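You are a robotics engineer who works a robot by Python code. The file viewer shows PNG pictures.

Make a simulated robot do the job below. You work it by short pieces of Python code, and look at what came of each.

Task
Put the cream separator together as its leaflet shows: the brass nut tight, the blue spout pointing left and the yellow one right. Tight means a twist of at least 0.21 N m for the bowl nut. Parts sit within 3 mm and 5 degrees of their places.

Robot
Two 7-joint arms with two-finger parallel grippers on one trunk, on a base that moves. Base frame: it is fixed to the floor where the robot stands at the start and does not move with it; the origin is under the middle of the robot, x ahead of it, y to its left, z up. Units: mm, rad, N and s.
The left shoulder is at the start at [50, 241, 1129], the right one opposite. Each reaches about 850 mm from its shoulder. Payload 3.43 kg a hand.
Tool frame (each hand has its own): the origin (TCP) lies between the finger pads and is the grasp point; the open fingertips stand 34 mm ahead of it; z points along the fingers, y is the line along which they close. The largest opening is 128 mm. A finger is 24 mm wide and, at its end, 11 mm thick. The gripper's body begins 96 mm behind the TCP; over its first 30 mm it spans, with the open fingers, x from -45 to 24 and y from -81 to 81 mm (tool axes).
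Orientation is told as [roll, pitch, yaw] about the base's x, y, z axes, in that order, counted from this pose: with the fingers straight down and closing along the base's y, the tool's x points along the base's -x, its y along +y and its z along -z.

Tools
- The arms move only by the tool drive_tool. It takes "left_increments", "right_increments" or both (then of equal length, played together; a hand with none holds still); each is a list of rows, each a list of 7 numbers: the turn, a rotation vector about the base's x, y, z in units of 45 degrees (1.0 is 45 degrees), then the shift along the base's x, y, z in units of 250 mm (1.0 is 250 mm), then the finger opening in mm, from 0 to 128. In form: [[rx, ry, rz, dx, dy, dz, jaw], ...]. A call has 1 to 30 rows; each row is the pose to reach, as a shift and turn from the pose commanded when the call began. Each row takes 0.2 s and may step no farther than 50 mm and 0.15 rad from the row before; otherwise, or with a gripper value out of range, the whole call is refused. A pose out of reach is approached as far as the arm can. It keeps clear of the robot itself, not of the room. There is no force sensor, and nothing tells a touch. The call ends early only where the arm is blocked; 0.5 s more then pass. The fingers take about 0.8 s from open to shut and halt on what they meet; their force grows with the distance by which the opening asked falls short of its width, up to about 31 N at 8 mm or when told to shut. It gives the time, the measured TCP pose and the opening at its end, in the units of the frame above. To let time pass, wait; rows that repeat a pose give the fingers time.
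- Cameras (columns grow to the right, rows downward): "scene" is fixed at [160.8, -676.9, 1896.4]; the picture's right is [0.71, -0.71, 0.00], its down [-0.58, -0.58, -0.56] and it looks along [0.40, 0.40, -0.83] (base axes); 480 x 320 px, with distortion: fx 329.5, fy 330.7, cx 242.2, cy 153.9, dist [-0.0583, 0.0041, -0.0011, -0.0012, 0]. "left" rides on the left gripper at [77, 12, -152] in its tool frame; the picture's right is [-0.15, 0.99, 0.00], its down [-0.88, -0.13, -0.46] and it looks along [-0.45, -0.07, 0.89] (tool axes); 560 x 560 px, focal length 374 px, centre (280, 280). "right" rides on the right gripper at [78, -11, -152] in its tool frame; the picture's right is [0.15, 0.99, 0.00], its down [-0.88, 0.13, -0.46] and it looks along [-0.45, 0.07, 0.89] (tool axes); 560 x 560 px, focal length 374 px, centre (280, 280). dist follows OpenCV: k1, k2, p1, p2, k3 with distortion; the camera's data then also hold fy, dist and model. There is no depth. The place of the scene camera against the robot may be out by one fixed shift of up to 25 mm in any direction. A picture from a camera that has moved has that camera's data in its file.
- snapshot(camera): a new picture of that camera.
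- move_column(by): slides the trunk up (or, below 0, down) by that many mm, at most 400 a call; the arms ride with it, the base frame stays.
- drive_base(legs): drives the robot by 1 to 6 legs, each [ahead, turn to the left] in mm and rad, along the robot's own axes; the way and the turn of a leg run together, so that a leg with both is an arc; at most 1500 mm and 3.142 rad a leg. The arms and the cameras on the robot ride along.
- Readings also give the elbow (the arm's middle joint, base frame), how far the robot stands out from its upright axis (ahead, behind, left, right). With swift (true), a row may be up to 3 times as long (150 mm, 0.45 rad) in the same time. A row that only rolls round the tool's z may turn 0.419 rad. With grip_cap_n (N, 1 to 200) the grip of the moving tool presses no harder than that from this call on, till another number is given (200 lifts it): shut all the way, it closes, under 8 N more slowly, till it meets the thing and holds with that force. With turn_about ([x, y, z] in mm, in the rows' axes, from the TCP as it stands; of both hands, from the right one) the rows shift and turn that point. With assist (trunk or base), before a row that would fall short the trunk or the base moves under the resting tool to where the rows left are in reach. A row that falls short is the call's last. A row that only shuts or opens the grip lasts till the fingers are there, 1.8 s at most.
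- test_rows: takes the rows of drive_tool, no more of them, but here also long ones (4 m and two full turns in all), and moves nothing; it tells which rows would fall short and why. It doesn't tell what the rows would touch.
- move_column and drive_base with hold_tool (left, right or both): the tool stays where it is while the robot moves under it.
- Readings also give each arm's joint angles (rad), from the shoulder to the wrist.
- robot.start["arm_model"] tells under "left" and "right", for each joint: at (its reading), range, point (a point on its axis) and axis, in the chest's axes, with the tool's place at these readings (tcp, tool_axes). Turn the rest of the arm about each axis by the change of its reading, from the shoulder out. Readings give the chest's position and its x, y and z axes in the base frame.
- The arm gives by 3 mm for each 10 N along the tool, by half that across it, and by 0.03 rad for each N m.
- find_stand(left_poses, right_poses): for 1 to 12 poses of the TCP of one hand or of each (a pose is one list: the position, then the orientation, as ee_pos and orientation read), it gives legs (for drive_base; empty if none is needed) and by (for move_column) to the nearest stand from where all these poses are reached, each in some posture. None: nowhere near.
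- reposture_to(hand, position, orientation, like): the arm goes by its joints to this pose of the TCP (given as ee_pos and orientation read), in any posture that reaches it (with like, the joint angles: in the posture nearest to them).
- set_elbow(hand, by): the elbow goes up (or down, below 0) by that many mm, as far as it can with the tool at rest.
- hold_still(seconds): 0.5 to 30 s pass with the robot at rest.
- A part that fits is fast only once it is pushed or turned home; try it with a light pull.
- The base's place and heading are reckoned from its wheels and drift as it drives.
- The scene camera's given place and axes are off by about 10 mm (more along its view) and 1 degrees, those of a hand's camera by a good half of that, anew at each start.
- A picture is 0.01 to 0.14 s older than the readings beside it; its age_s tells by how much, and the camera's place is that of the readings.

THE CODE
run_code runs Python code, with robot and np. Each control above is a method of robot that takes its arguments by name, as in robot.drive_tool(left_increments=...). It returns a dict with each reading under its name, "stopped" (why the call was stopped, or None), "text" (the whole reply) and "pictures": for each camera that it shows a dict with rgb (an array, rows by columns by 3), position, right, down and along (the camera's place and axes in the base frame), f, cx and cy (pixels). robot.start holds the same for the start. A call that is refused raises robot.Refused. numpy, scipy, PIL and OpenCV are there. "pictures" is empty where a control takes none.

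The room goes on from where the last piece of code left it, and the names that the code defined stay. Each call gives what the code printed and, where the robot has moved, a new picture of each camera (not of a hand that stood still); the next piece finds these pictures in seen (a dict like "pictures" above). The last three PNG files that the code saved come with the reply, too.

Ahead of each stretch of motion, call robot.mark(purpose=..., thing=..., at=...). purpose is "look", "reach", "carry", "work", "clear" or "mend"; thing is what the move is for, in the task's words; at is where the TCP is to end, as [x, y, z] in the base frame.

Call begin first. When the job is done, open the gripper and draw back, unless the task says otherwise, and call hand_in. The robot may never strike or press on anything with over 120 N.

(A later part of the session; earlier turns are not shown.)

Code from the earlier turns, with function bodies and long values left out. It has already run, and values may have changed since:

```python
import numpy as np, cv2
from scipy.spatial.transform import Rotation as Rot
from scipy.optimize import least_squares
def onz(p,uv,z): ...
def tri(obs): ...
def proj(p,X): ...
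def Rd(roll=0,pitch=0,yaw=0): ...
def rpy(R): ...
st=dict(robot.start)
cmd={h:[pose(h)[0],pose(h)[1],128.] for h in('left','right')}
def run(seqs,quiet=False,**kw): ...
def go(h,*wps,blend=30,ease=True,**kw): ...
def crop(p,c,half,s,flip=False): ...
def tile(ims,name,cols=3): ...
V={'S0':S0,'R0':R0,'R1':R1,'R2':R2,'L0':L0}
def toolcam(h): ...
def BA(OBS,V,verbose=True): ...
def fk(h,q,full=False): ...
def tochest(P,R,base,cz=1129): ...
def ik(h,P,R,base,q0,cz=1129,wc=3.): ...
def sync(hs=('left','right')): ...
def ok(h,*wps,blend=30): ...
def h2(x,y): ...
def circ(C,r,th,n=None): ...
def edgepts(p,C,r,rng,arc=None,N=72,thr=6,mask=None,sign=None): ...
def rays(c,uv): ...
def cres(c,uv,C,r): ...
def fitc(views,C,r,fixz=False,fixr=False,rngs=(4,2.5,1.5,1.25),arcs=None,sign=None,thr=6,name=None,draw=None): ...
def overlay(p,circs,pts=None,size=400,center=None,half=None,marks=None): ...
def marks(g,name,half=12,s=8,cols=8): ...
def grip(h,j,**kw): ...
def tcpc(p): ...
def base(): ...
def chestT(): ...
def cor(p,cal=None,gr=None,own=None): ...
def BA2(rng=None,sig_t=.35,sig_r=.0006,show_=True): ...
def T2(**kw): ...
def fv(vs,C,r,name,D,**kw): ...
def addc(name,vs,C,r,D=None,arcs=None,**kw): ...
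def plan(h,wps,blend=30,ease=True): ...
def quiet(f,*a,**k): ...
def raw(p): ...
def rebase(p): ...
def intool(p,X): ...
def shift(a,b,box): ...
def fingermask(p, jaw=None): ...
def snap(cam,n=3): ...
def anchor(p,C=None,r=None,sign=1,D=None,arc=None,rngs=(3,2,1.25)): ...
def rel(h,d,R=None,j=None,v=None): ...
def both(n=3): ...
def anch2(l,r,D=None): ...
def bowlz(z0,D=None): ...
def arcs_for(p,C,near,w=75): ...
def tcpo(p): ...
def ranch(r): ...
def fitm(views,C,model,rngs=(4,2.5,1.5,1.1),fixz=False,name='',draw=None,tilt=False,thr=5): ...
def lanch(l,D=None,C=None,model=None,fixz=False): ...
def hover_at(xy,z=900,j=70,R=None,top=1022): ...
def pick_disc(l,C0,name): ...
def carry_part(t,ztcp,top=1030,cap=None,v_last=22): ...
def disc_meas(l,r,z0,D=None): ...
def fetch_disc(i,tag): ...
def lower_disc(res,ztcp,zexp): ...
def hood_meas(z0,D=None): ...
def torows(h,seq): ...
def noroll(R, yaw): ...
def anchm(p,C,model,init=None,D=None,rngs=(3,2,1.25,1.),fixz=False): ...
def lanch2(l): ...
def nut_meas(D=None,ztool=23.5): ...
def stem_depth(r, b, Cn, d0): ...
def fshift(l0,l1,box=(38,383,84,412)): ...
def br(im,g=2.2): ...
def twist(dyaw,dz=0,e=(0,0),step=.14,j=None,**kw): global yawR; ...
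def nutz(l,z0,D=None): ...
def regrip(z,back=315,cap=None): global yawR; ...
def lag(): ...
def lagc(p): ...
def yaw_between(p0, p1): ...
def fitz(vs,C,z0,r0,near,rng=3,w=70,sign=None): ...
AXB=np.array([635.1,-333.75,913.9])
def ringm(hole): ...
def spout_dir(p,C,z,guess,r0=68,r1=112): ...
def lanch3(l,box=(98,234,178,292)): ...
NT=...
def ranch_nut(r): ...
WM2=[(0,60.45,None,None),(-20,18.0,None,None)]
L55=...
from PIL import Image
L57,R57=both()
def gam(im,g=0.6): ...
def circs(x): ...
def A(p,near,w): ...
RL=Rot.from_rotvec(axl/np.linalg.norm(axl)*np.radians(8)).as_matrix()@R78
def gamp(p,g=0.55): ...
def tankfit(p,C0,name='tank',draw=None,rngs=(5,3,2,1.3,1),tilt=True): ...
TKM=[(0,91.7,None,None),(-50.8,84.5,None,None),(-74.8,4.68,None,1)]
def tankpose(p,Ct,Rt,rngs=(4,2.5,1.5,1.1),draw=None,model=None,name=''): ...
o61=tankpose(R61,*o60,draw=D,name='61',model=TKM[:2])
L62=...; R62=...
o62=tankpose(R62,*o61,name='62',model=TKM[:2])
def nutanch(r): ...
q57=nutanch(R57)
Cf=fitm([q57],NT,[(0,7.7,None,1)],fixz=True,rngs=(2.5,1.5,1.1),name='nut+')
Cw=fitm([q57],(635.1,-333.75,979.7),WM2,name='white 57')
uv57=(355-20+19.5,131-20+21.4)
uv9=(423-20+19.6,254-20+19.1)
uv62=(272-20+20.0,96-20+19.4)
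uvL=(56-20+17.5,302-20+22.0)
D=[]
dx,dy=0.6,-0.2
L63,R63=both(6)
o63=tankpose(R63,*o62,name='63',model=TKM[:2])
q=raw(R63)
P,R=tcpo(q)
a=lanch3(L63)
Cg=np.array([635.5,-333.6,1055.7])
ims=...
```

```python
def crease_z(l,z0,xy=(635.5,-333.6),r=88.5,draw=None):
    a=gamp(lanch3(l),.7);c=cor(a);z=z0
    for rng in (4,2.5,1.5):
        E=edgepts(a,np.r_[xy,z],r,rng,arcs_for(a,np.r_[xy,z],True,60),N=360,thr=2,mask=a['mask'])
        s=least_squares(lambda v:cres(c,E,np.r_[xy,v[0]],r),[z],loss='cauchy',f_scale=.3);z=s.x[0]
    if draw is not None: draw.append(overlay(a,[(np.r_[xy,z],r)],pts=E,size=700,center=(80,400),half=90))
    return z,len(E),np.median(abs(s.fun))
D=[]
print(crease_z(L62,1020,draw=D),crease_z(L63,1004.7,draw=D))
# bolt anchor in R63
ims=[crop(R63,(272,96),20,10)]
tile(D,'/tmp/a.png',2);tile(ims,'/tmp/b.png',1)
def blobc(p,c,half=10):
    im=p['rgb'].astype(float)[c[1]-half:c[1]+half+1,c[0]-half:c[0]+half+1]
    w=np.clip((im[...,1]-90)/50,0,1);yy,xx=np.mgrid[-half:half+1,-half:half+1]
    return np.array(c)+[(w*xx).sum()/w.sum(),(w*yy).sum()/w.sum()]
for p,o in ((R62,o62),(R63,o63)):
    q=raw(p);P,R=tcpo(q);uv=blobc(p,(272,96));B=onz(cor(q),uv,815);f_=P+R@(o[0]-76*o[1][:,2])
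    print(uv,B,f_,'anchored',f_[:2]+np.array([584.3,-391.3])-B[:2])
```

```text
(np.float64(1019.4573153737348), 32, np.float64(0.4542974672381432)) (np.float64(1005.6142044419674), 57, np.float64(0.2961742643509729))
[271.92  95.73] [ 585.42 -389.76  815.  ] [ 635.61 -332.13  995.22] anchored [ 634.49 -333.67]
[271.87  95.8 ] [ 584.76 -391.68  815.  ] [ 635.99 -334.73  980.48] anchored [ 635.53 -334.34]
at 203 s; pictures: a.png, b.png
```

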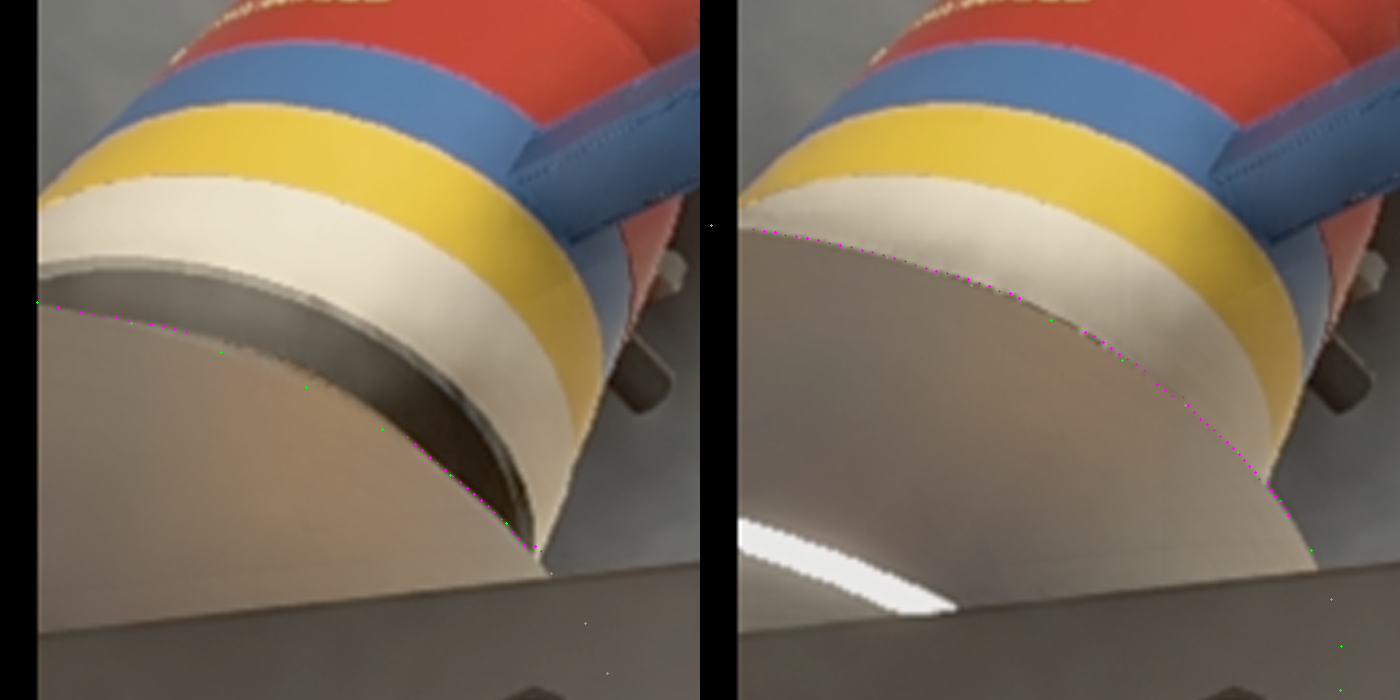

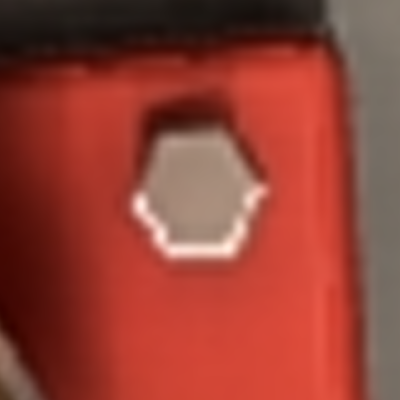

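```python
robot.mark(purpose='clear',thing='steel tank',at=[float(v) for v in cmd['right'][0]+[-60,0,90]])
grip('right',34)
L64,R64=both(6)
o64=tankpose(R64,*o63,name='64',model=TKM[:2])
q=raw(R64);P,R=tcpo(q);o=o64
uv=blobc(R64,(272,96));B=onz(cor(q),uv,815);f_=P+R@(o[0]-76*o[1][:,2])
print('foot by reading',f_,'tilt',np.degrees((R@o[1][:,2])[:2]),'anchored',f_[:2]+np.array([584.3,-391.3])-B[:2],uv)
D=[]
print(crease_z(L64,1004.7,draw=D))
tile([crop(gamp(L63,.7),(80,400),90,5),crop(gamp(L64,.7),(80,400),90,5)],'/tmp/a.png',2)
```

```text
t 204.0 rows 1
right at [ 547.9 -310.6 1043.2] [-7.79 -0.34 78.09] jaw 34.4 | err [-1.2  -0.7  -0.83] [0.38 0.13 0.09] q [2.033, 0.497, -1.491, 2.115, 1.939, -1.644, 0.29]
64 C [  5.01 -91.91   0.61] foot [  5.43 -81.29  75.86] up(world,cmd) [0.09 0.31] [47, 83] mad 0.12
foot by reading [ 637.44 -332.98  979.99] tilt [-0.01  0.02] anchored [ 635.77 -334.82] [270.54  95.33]
(np.float64(1005.5618262625904), 62, np.float64(0.3269471164411903))
at 204 s; pictures: scene, right, a.png
```

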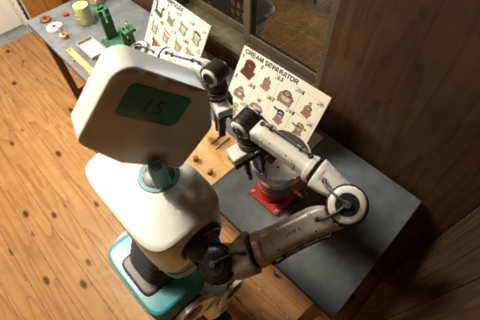

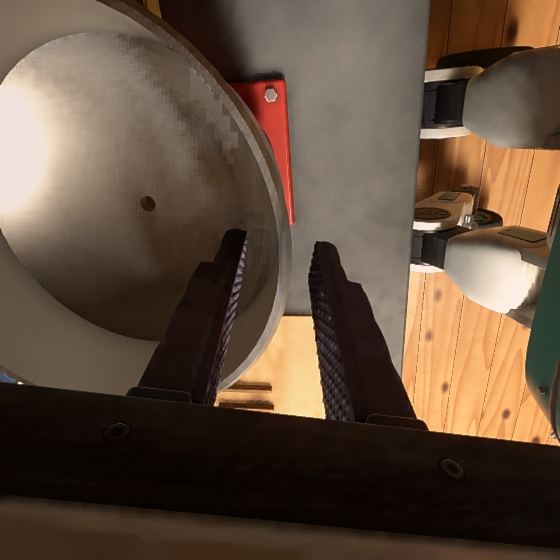

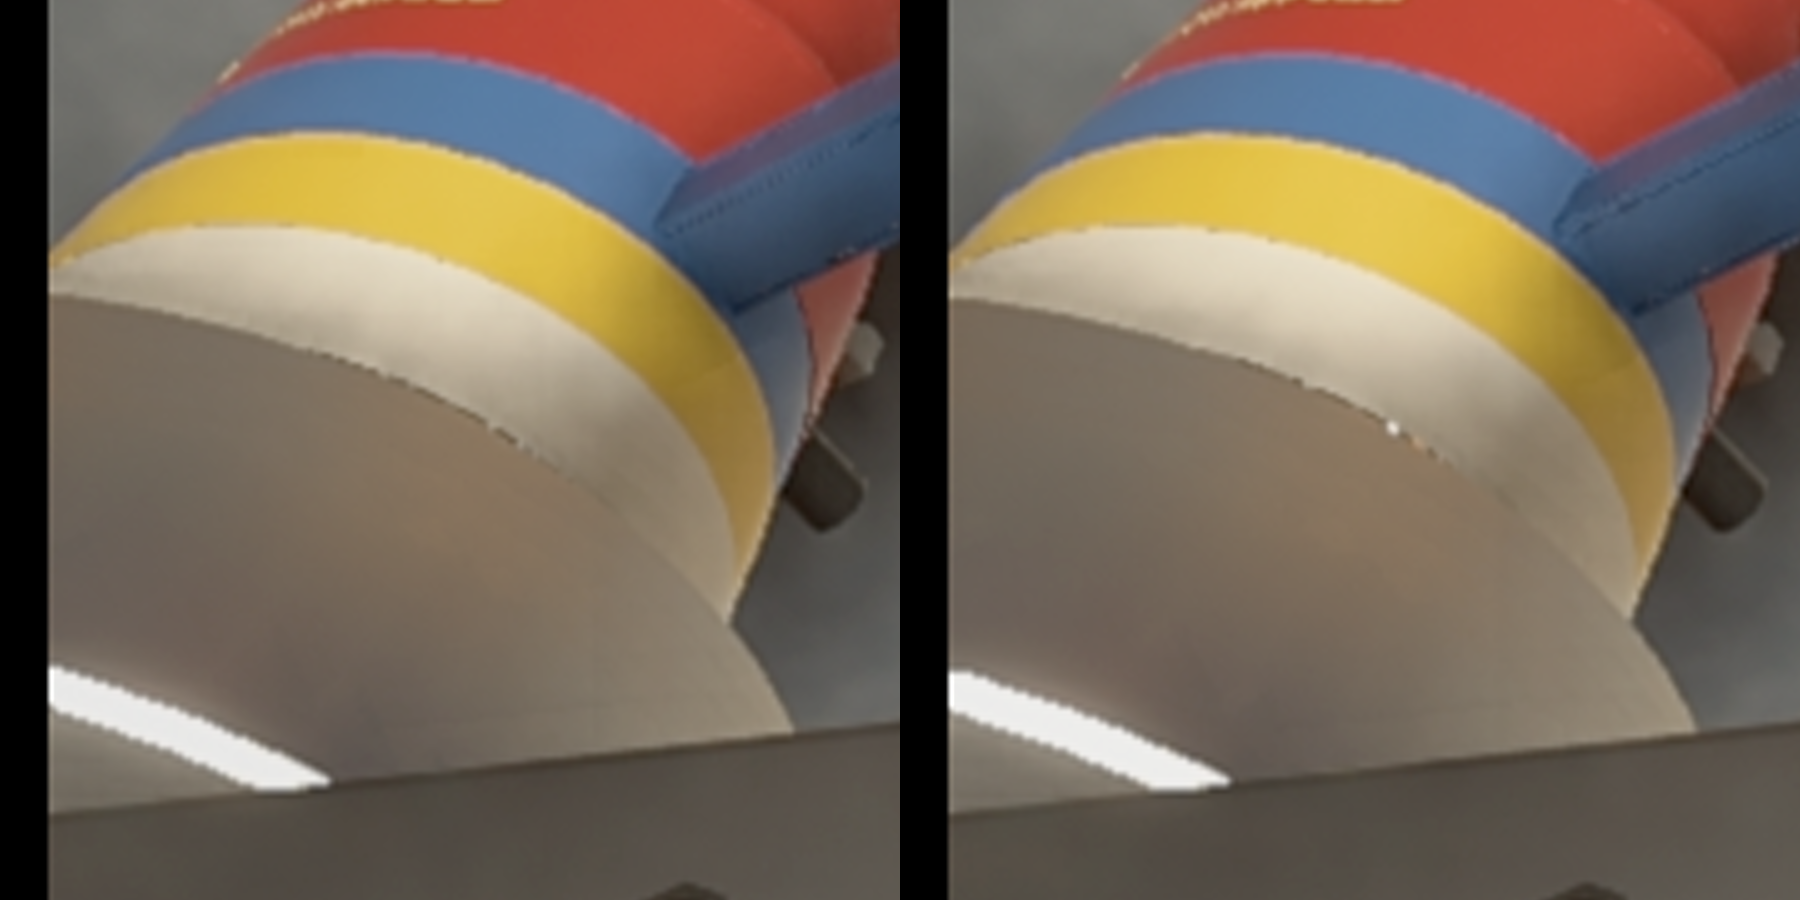

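```python
print({k:v for k,v in st.items() if 'elbow' in k or 'joint' in k})
def Rtilt(yaw,t):
    d=np.array([np.cos(np.radians(yaw)),np.sin(np.radians(yaw)),0]);ax=np.cross([0,0,-1.],d)
    return Rot.from_rotvec(ax*np.radians(t)).as_matrix()@Rd(0,0,yaw),d
up1=cmd['right'][0]-80*RL[:,2]
for yaw,t,dist,z in ((70,35,215,1070),(60,35,215,1070),(80,35,215,1070),(70,30,215,1080)):
    Rr,d=Rtilt(yaw,t);P=np.r_[AXB[:2],z]-dist*d
    cam=P+Rr@np.array([78,-11,-152.]);k=cor(toolcam('right'))
    c=dict(k);c['position']=cam
    for n in('right','down','along'): c[n]=Rr@k[n]
    print(yaw,t,np.round(P),'cam',np.round(cam),'wrist~',np.round(P-300*Rr[:,2]),'elev %.0f'%np.degrees(np.arctan2(cam[2]-980,np.linalg.norm(cam[:2]-AXB[:2])-60)))
    print(np.round(proj(c,np.array([[635,-334,1056],[635,-334,980],[635,-334,805],[637,-485,950]]))))
    ok('right',(up1,RL,34,25),((515,-440,1135),Rtilt((78+yaw)/2,t/2)[0],90,40),(P,Rr,128,35))
```

```text
{'left_joint angles': [1.815, 0.644, -1.386, 1.984, 1.887, -1.787, 1.04], 'left_elbow': [512.4, 178.7, 1194.2], 'right_joint angles': [2.033, 0.497, -1.491, 2.115, 1.939, -1.644, 0.29], 'right_elbow': [525.0, -603.4, 1259.6], "right joints allow a turn about the tool's z of": [3.316, -3.316], "left joints allow a turn about the tool's z of": [4.014, -2.094]}
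70 35 [ 562. -536. 1070.] cam [ 520. -682. 1150.] wrist~ [ 503. -697. 1316.] elev 29
[[256. 370.]
 [265. 300.]
 [279. 179.]
 [215. 181.]]
TEST: every row is in reach
60 35 [ 528. -520. 1070.] cam [ 462. -656. 1150.] wrist~ [ 442. -669. 1316.] elev 29
[[256. 370.]
 [264. 300.]
 [279. 179.]
 [186. 186.]]
TEST: every row is in reach
80 35 [ 598. -545. 1070.] cam [ 582. -696. 1150.] wrist~ [ 568. -715. 1316.] elev 29
[[256. 370.]
 [265. 300.]
 [279. 179.]
 [248. 179.]]
TEST: every row is in reach
70 30 [ 562. -536. 1080.] cam [ 523. -674. 1173.] wrist~ [ 510. -677. 1340.] elev 33
[[255. 379.]
 [263. 311.]
 [277. 196.]
 [216. 187.]]
TEST: every row is in reach
at 204 s; pictures: scene
```

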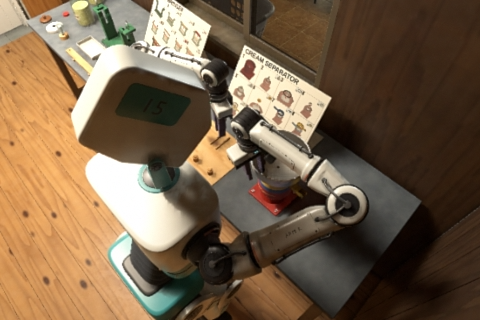

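```python
base=(218,-238,0.013)
qr=np.array(st['right_joint angles']);ql=np.array(st['left_joint angles'])
print(ik('right',cmd['right'][0],cmd['right'][1],base,qr,wc=.01))
for yaw,t,dist,z in ((70,35,215,1070),(60,35,215,1070),(80,35,215,1070),(90,30,215,1070)):
    Rr,d=Rtilt(yaw,t);P=np.r_[AXB[:2],z]-dist*d
    print(yaw,t,np.round(P),ik('right',P,Rr,base,qr,wc=.01))
print(cmd['left'][0],np.degrees(rpy(cmd['left'][1])))
k=cor(toolcam('left'))
for yaw,t,dist,z in ((-70,30,290,1040),(-60,30,290,1040),(-55,28,300,1030),(-45,25,300,1030)):
    Rr,d=Rtilt(yaw,t);P=np.r_[AXB[:2],z]-dist*np.array([np.cos(np.radians(-72)),np.sin(np.radians(-72)),0])
    cam=P+Rr@k['position'];c=dict(k);c['position']=cam
    for n in('right','down','along'): c[n]=Rr@k[n]
    print(yaw,t,np.round(P),'cam',np.round(cam),'elev %.0f'%np.degrees(np.arctan2(cam[2]-980,np.linalg.norm(cam[:2]-AXB[:2])-60)),ik('left',P,Rr,base,ql,wc=.01))
    print(np.round(proj(c,np.array([[635,-334,1056],[635,-334,980],[635,-334,805],[632,-182,930]]))).tolist())
    ok('left',(P,Rr,110,35))
```

```text
(array([ 2.05,  0.49, -1.51,  2.11,  1.95, -1.63,  0.28]), 7.521463581170171e-05, 0.3749167855647608, array([ 522.99, -603.23, 1261.31]))
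70 35 [ 562. -536. 1070.] (array([ 1.53,  1.64, -1.04,  2.12,  2.21, -1.48, -0.61]), 2.492286272503023e-05, 0.39678907774352234, array([ 272.01, -788.93, 1139.22]))
60 35 [ 528. -520. 1070.] (array([ 1.7 ,  1.76, -1.13,  2.32,  2.19, -1.43, -0.36]), 3.853479874803208e-05, 0.19452567585771607, array([ 234.45, -786.91, 1132.28]))
80 35 [ 598. -545. 1070.] (array([ 1.48,  1.47, -1.03,  1.9 ,  2.19, -1.6 , -0.81]), 3.963030764946262e-06, 0.4073856354139871, array([ 323.65, -784.56, 1135.06]))
90 30 [ 635. -549. 1070.] (array([ 1.75,  1.28, -1.32,  1.69,  2.15, -1.72, -0.99]), 3.536155714989393e-05, 0.290426220444981, array([ 379.61, -768.57, 1152.72]))
[ 592. -105. 1029.] [  0.   0. -20.]
-70 30 [ 545.  -58. 1040.] cam [ 503.   79. 1125.] elev 21 (array([ 1.5 ,  1.27, -1.  ,  2.35,  1.97, -1.41, -0.09]), 2.768785428038668e-05, 0.15882941770624592, array([ 369.44,  296.31, 1131.73]))
[[310.0, 448.0], [302.0, 378.0], [288.0, 260.0], [337.0, 269.0]]
TEST: every row is in reach
-60 30 [ 545.  -58. 1040.] cam [ 480.   69. 1125.] elev 21 (array([ 1.56,  1.29, -1.04,  2.42,  1.9 , -1.39,  0.14]), 3.715251741747544e-05, 0.09391679418349153, array([ 365.11,  297.7 , 1137.77]))
[[263.0, 452.0], [259.0, 382.0], [253.0, 262.0], [309.0, 276.0]]
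TEST: every row is in reach
-55 28 [ 542.  -48. 1030.] cam [ 468.   70. 1120.] elev 20 (array([ 1.58,  1.31, -1.07,  2.45,  1.86, -1.41,  0.23]), 8.290209700418387e-06, 0.05905863449993376, array([ 359.17,  299.61, 1139.29]))
[[238.0, 476.0], [238.0, 403.0], [236.0, 281.0], [295.0, 300.0]]
TEST: every row is in reach
-45 25 [ 542.  -48. 1030.] cam [ 452.   52. 1127.] elev 22 (array([ 1.64,  1.23, -1.1 ,  2.48,  1.81, -1.49,  0.5 ]), 1.5541331272276526e-05, 0.03796455781093133, array([ 381.03,  291.41, 1146.08]))
[[185.0, 494.0], [191.0, 416.0], [201.0, 290.0], [267.0, 312.0]]
TEST: every row is in reach
at 204 s; pictures: scene
```

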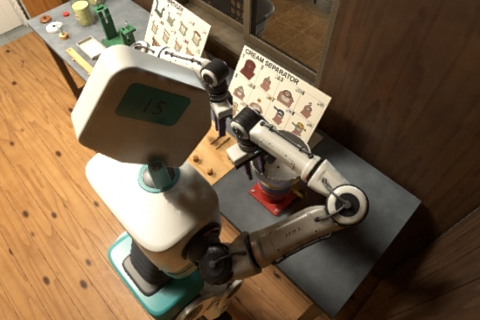

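```python
Rl,d=Rtilt(-72,35);Pl=np.array([560.,-50,1055])
k=cor(toolcam('left'));cam=Pl+Rl@k['position'];c=dict(k);c['position']=cam
for n in('right','down','along'): c[n]=Rl@k[n]
print(cam,np.round(proj(c,np.array([[635,-334,1056],[635,-334,980],[635,-334,805],[632,-182,930]]))).tolist(),ik('left',Pl,Rl,base,ql,wc=.01))
wr=[(cmd['right'][0]-90*RL[:,2],RL,34,25),((490,-400,1160),Rd(0,0,65),100,35)]
wl=[(Pl,Rl,110,35)]
sr=plan('right',wr,25,True);sl=plan('left',wl,30,True)
print(len(sr),len(sl))
for s_ in sr: print(np.round(s_[0]),round(s_[2]))
g1=ok('right',*wr);g2=ok('left',*wl)
```

```text
[ 520.2    94.79 1127.47] [[300.0, 410.0], [293.0, 346.0], [280.0, 231.0], [320.0, 242.0]] (array([ 1.46,  1.32, -0.97,  2.29,  2.03, -1.36, -0.24]), 3.278303878783375e-06, 0.2282232251811962, array([ 354.52,  301.23, 1129.81]))
8 10
[ 547. -310. 1056.] 34
[ 544. -309. 1080.] 34
[ 541. -308. 1103.] 34
[ 537. -311. 1124.] 34
[ 526. -329. 1139.] 100
[ 511. -358. 1148.] 100
[ 497. -387. 1156.] 100
[ 490. -400. 1160.] 100
TEST: every row is in reach
TEST: every row is in reach
at 204 s; pictures: scene
```

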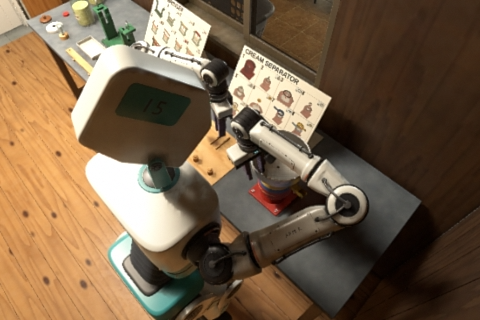

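```python
robot.mark(purpose='clear',thing='steel tank',at=[490,-400,1160])
run({'right':sr,'left':sl})
L65,R65=both(8);S7=snap('scene',6)
a=gamp(raw(L65),.75)
ax=np.array([635.1,-333.75,0])
cs_=[(ax+[0,0,z],60.45) for z in (913.9,935.7,957.6,979.7)]+[(ax+[0,0,1055.7],95.5),(ax+[0,0,1004.7],88.5)]
uv=proj(cor(a),np.array([[635.1,-333.75,950]]))[0]
tile([overlay(a,cs_,size=900,center=uv,half=130)[::-1,::-1],crop(a,uv,130,900/260,flip=True)[:900,:900]],'/tmp/a.png',2)
```

```text
t 206.9 rows 10
right at [ 488.4 -399.3 1160.2] [-0.29 -0.11 65.09] jaw 99.8 | err [-1.6  0.7  0.2] [-0.02 -0.31  0.09] q [2.238, 0.763, -1.316, 2.046, 2.37, -1.916, 0.372]
left at [ 557.7  -50.1 1055.4] [  0.4  -35.29 -71.79] jaw 109.8 | err [-2.3 -0.1  0.4] [-0.18 -0.4   0.44] q [1.518, 1.344, -1.033, 2.306, 2.04, -1.333, -0.236]
at 207 s; pictures: scene, right, left, a.png
```

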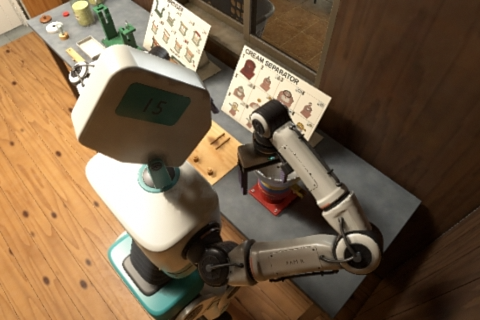

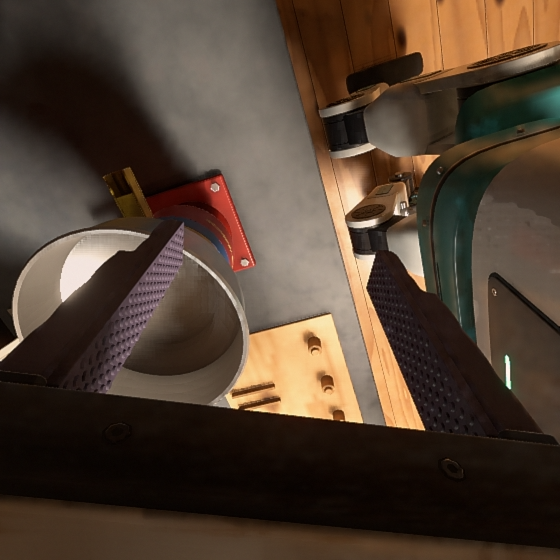

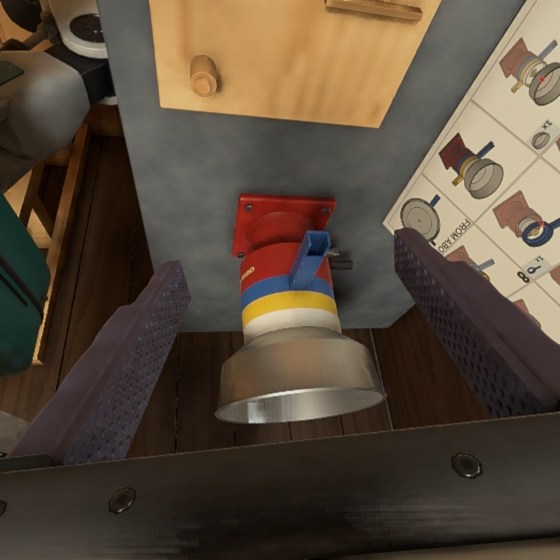

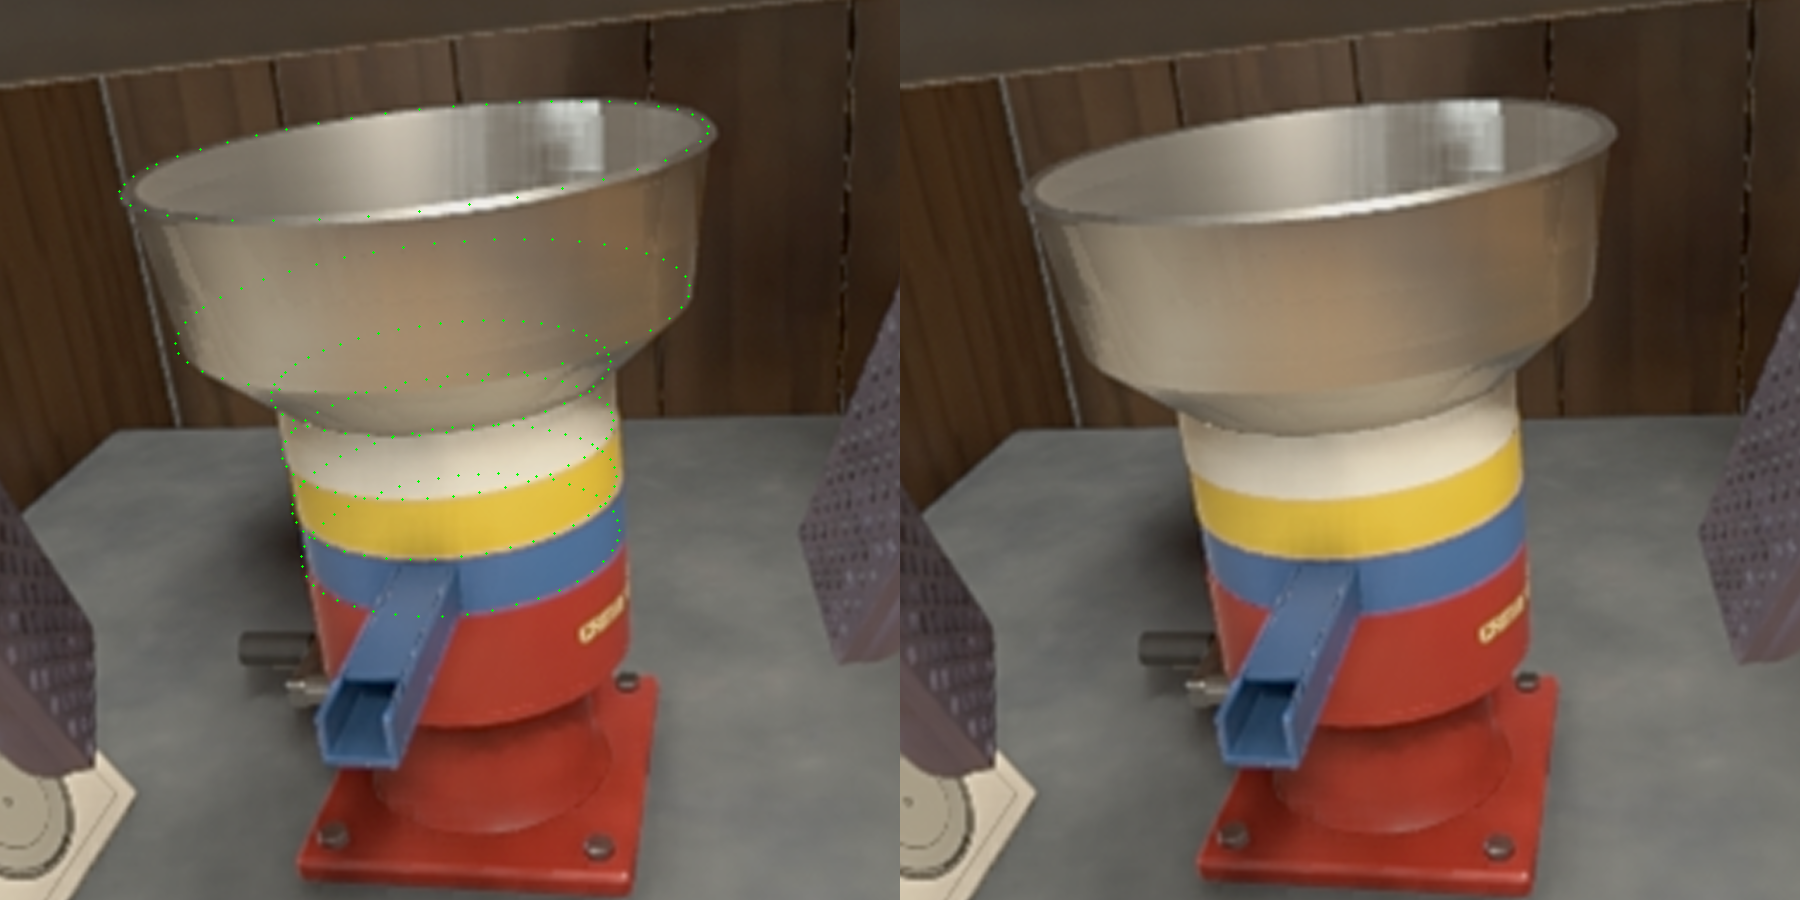

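```python
Cs={}
for nm,z,r in (('red/blue',913.9,60.45),('blue/yellow',935.7,60.45),('yellow/white',957.6,60.45),('white/tank',979.7,60.45)):
    Cs[nm]=fitm([a],ax+[-1.5,0,z],[(0,r,'near',None)],fixz=True,rngs=(3,2,1.3),thr=2,name=nm)
fitm([a],ax+[-1.5,0,1055.7],[(0,95.5,'far',None),(-51,88.7,'near',None)],rngs=(3,2,1.3),thr=2,name='tank')
# spouts
q=gamp(raw(R65),.7);uv=blobc(R65,(215,187),7);B=onz(cor(q),uv,815);q['own']=np.r_[np.array([584.3,-391.3])-B[:2],0,0,0,0];print(q['own'])
im1=crop(q,(125,192),35,10)
im2=crop(gamp(q57,.7),(322,60),70,5)
tile([im1,im2],'/tmp/a.png',2)
print('blue shift px',shift(L55,L64,(165,300,215,345)),'base shift px',shift(L55,L64,(98,234,178,292)))
Image.fromarray(np.hstack([cv2.resize(V['S0']['rgb'],None,fx=2,fy=2,interpolation=cv2.INTER_CUBIC),cv2.resize(S7['rgb'],None,fx=2,fy=2,interpolation=cv2.INTER_CUBIC)])).save('/tmp/b.png')
```

```text
red/blue C [ 632.29 -332.91  913.9 ]  n [[29]] inl 23 mad 0.22
blue/yellow C [ 632.94 -333.33  935.7 ]  n [[34]] inl 33 mad 0.05
yellow/white C [ 633.49 -333.21  957.6 ]  n [[34]] inl 32 mad 0.08
white/tank C [ 633.86 -333.75  979.7 ]  n [[25]] inl 22 mad 0.15
tank C [ 632.33 -332.1  1055.93]  n [[34, 30]] inl 51 mad 0.16
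[-0.85 -1.63  0.    0.    0.    0.  ]
blue shift px [0.13 0.51] base shift px [0.07 0.17]
at 207 s; pictures: a.png, b.png
```

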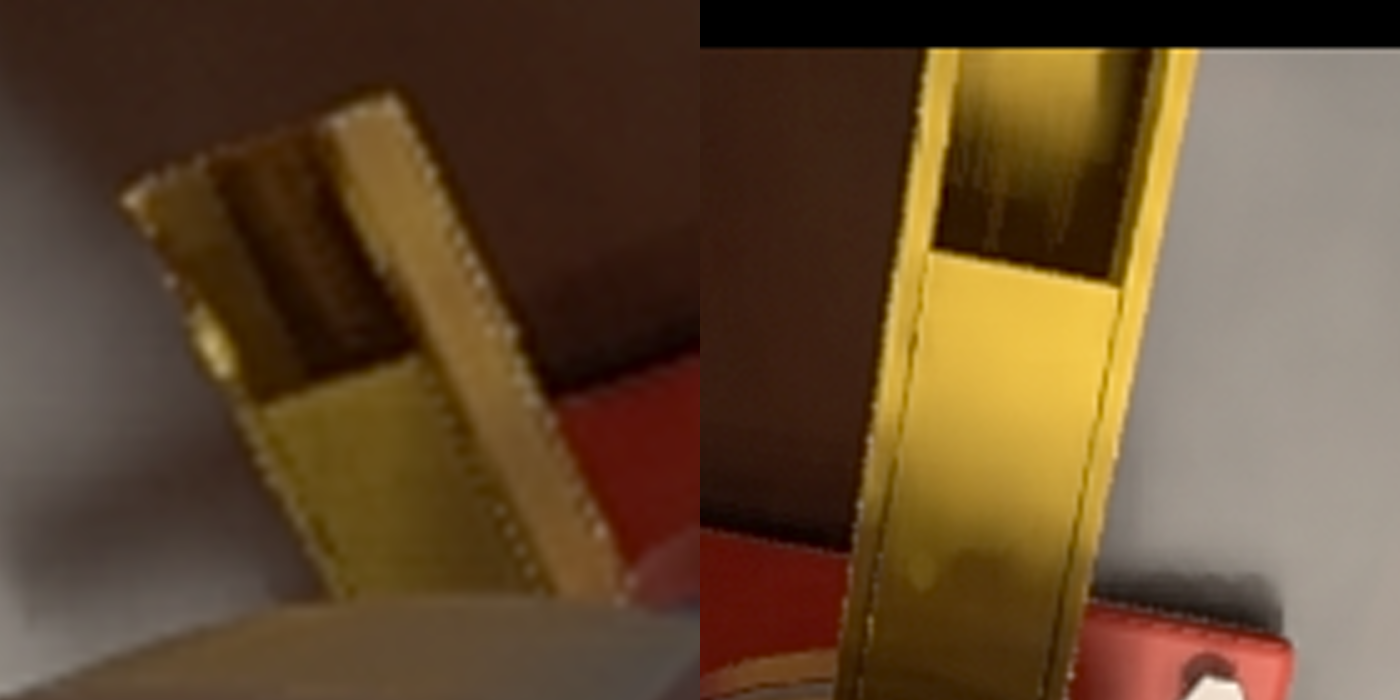

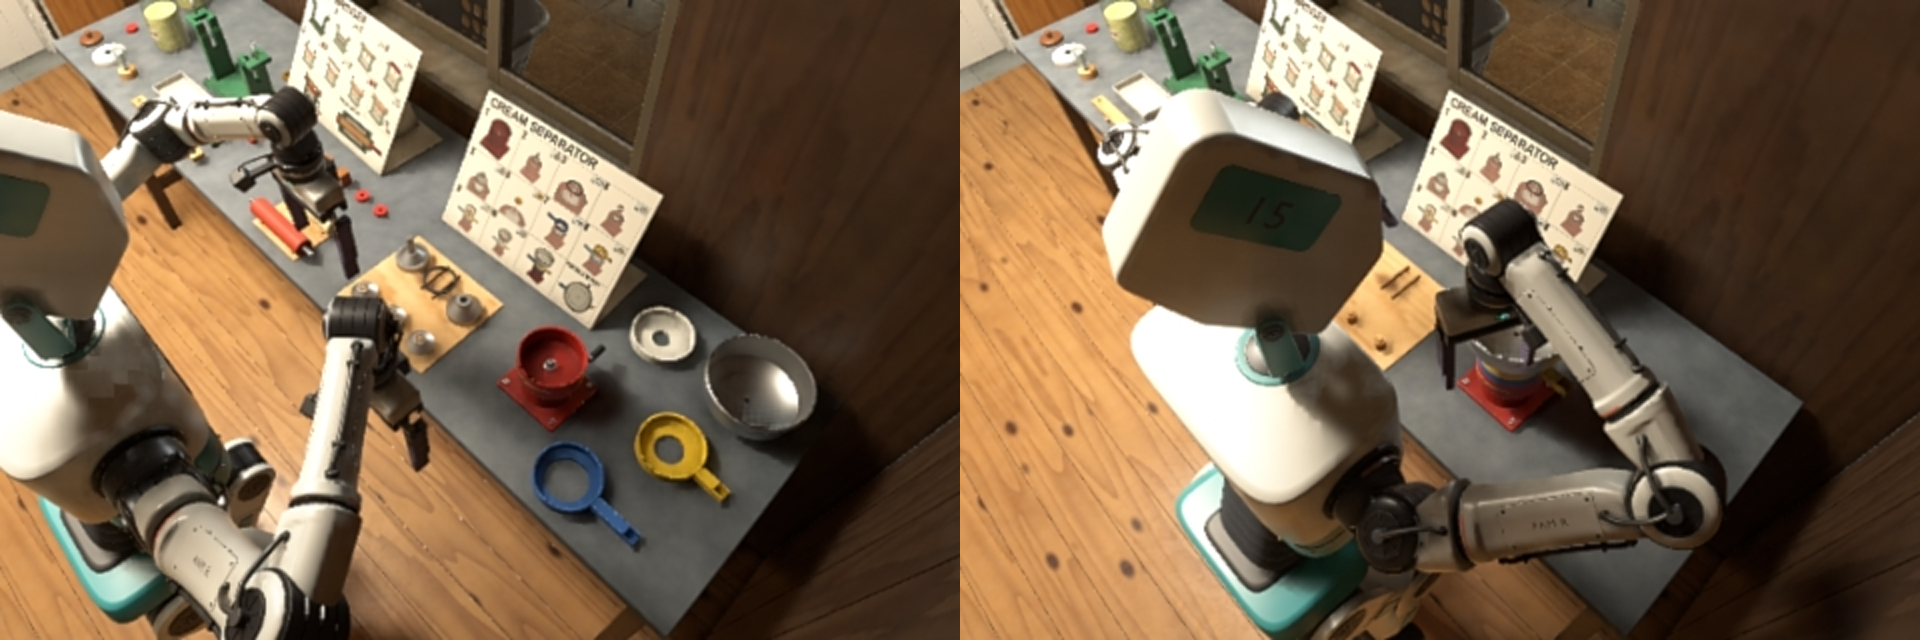

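```python
u65=[(90+26.2,157+40.5),(90+42.0,157+35.3)]
u57=[(252+232/5,-10+251/5),(252+420/5,-10+288/5)]
X=[tri([(cor(q),a_),(cor(q57),b_)]) for a_,b_ in zip(u65,u57)]
print(X)
m=(X[0][0]+X[1][0])/2
print('yellow dir',np.degrees(np.arctan2(m[1]+333.75,m[0]-635.1)))
for z in (m[2],):
    for p,us in ((q,u65),(q57,u57)):
        mm=np.mean([onz(cor(p),u,z) for u in us],0);print(mm,np.degrees(np.arctan2(mm[1]+333.75,mm[0]-635.1)))
```

```text
[(array([ 645.46, -431.79,  953.67]), [0.2, 0.2]), (array([ 628.77, -432.08,  953.1 ]), [0.2, 0.2])]
yellow dir -88.82388627972414
[ 637.21 -432.12  953.38] -88.77131449476339
[ 637.05 -431.74  953.38] -88.86036096510378
at 207 s; pictures: none, as the robot has not moved
```

Request:
hand_in()

```text
Handed in.
```

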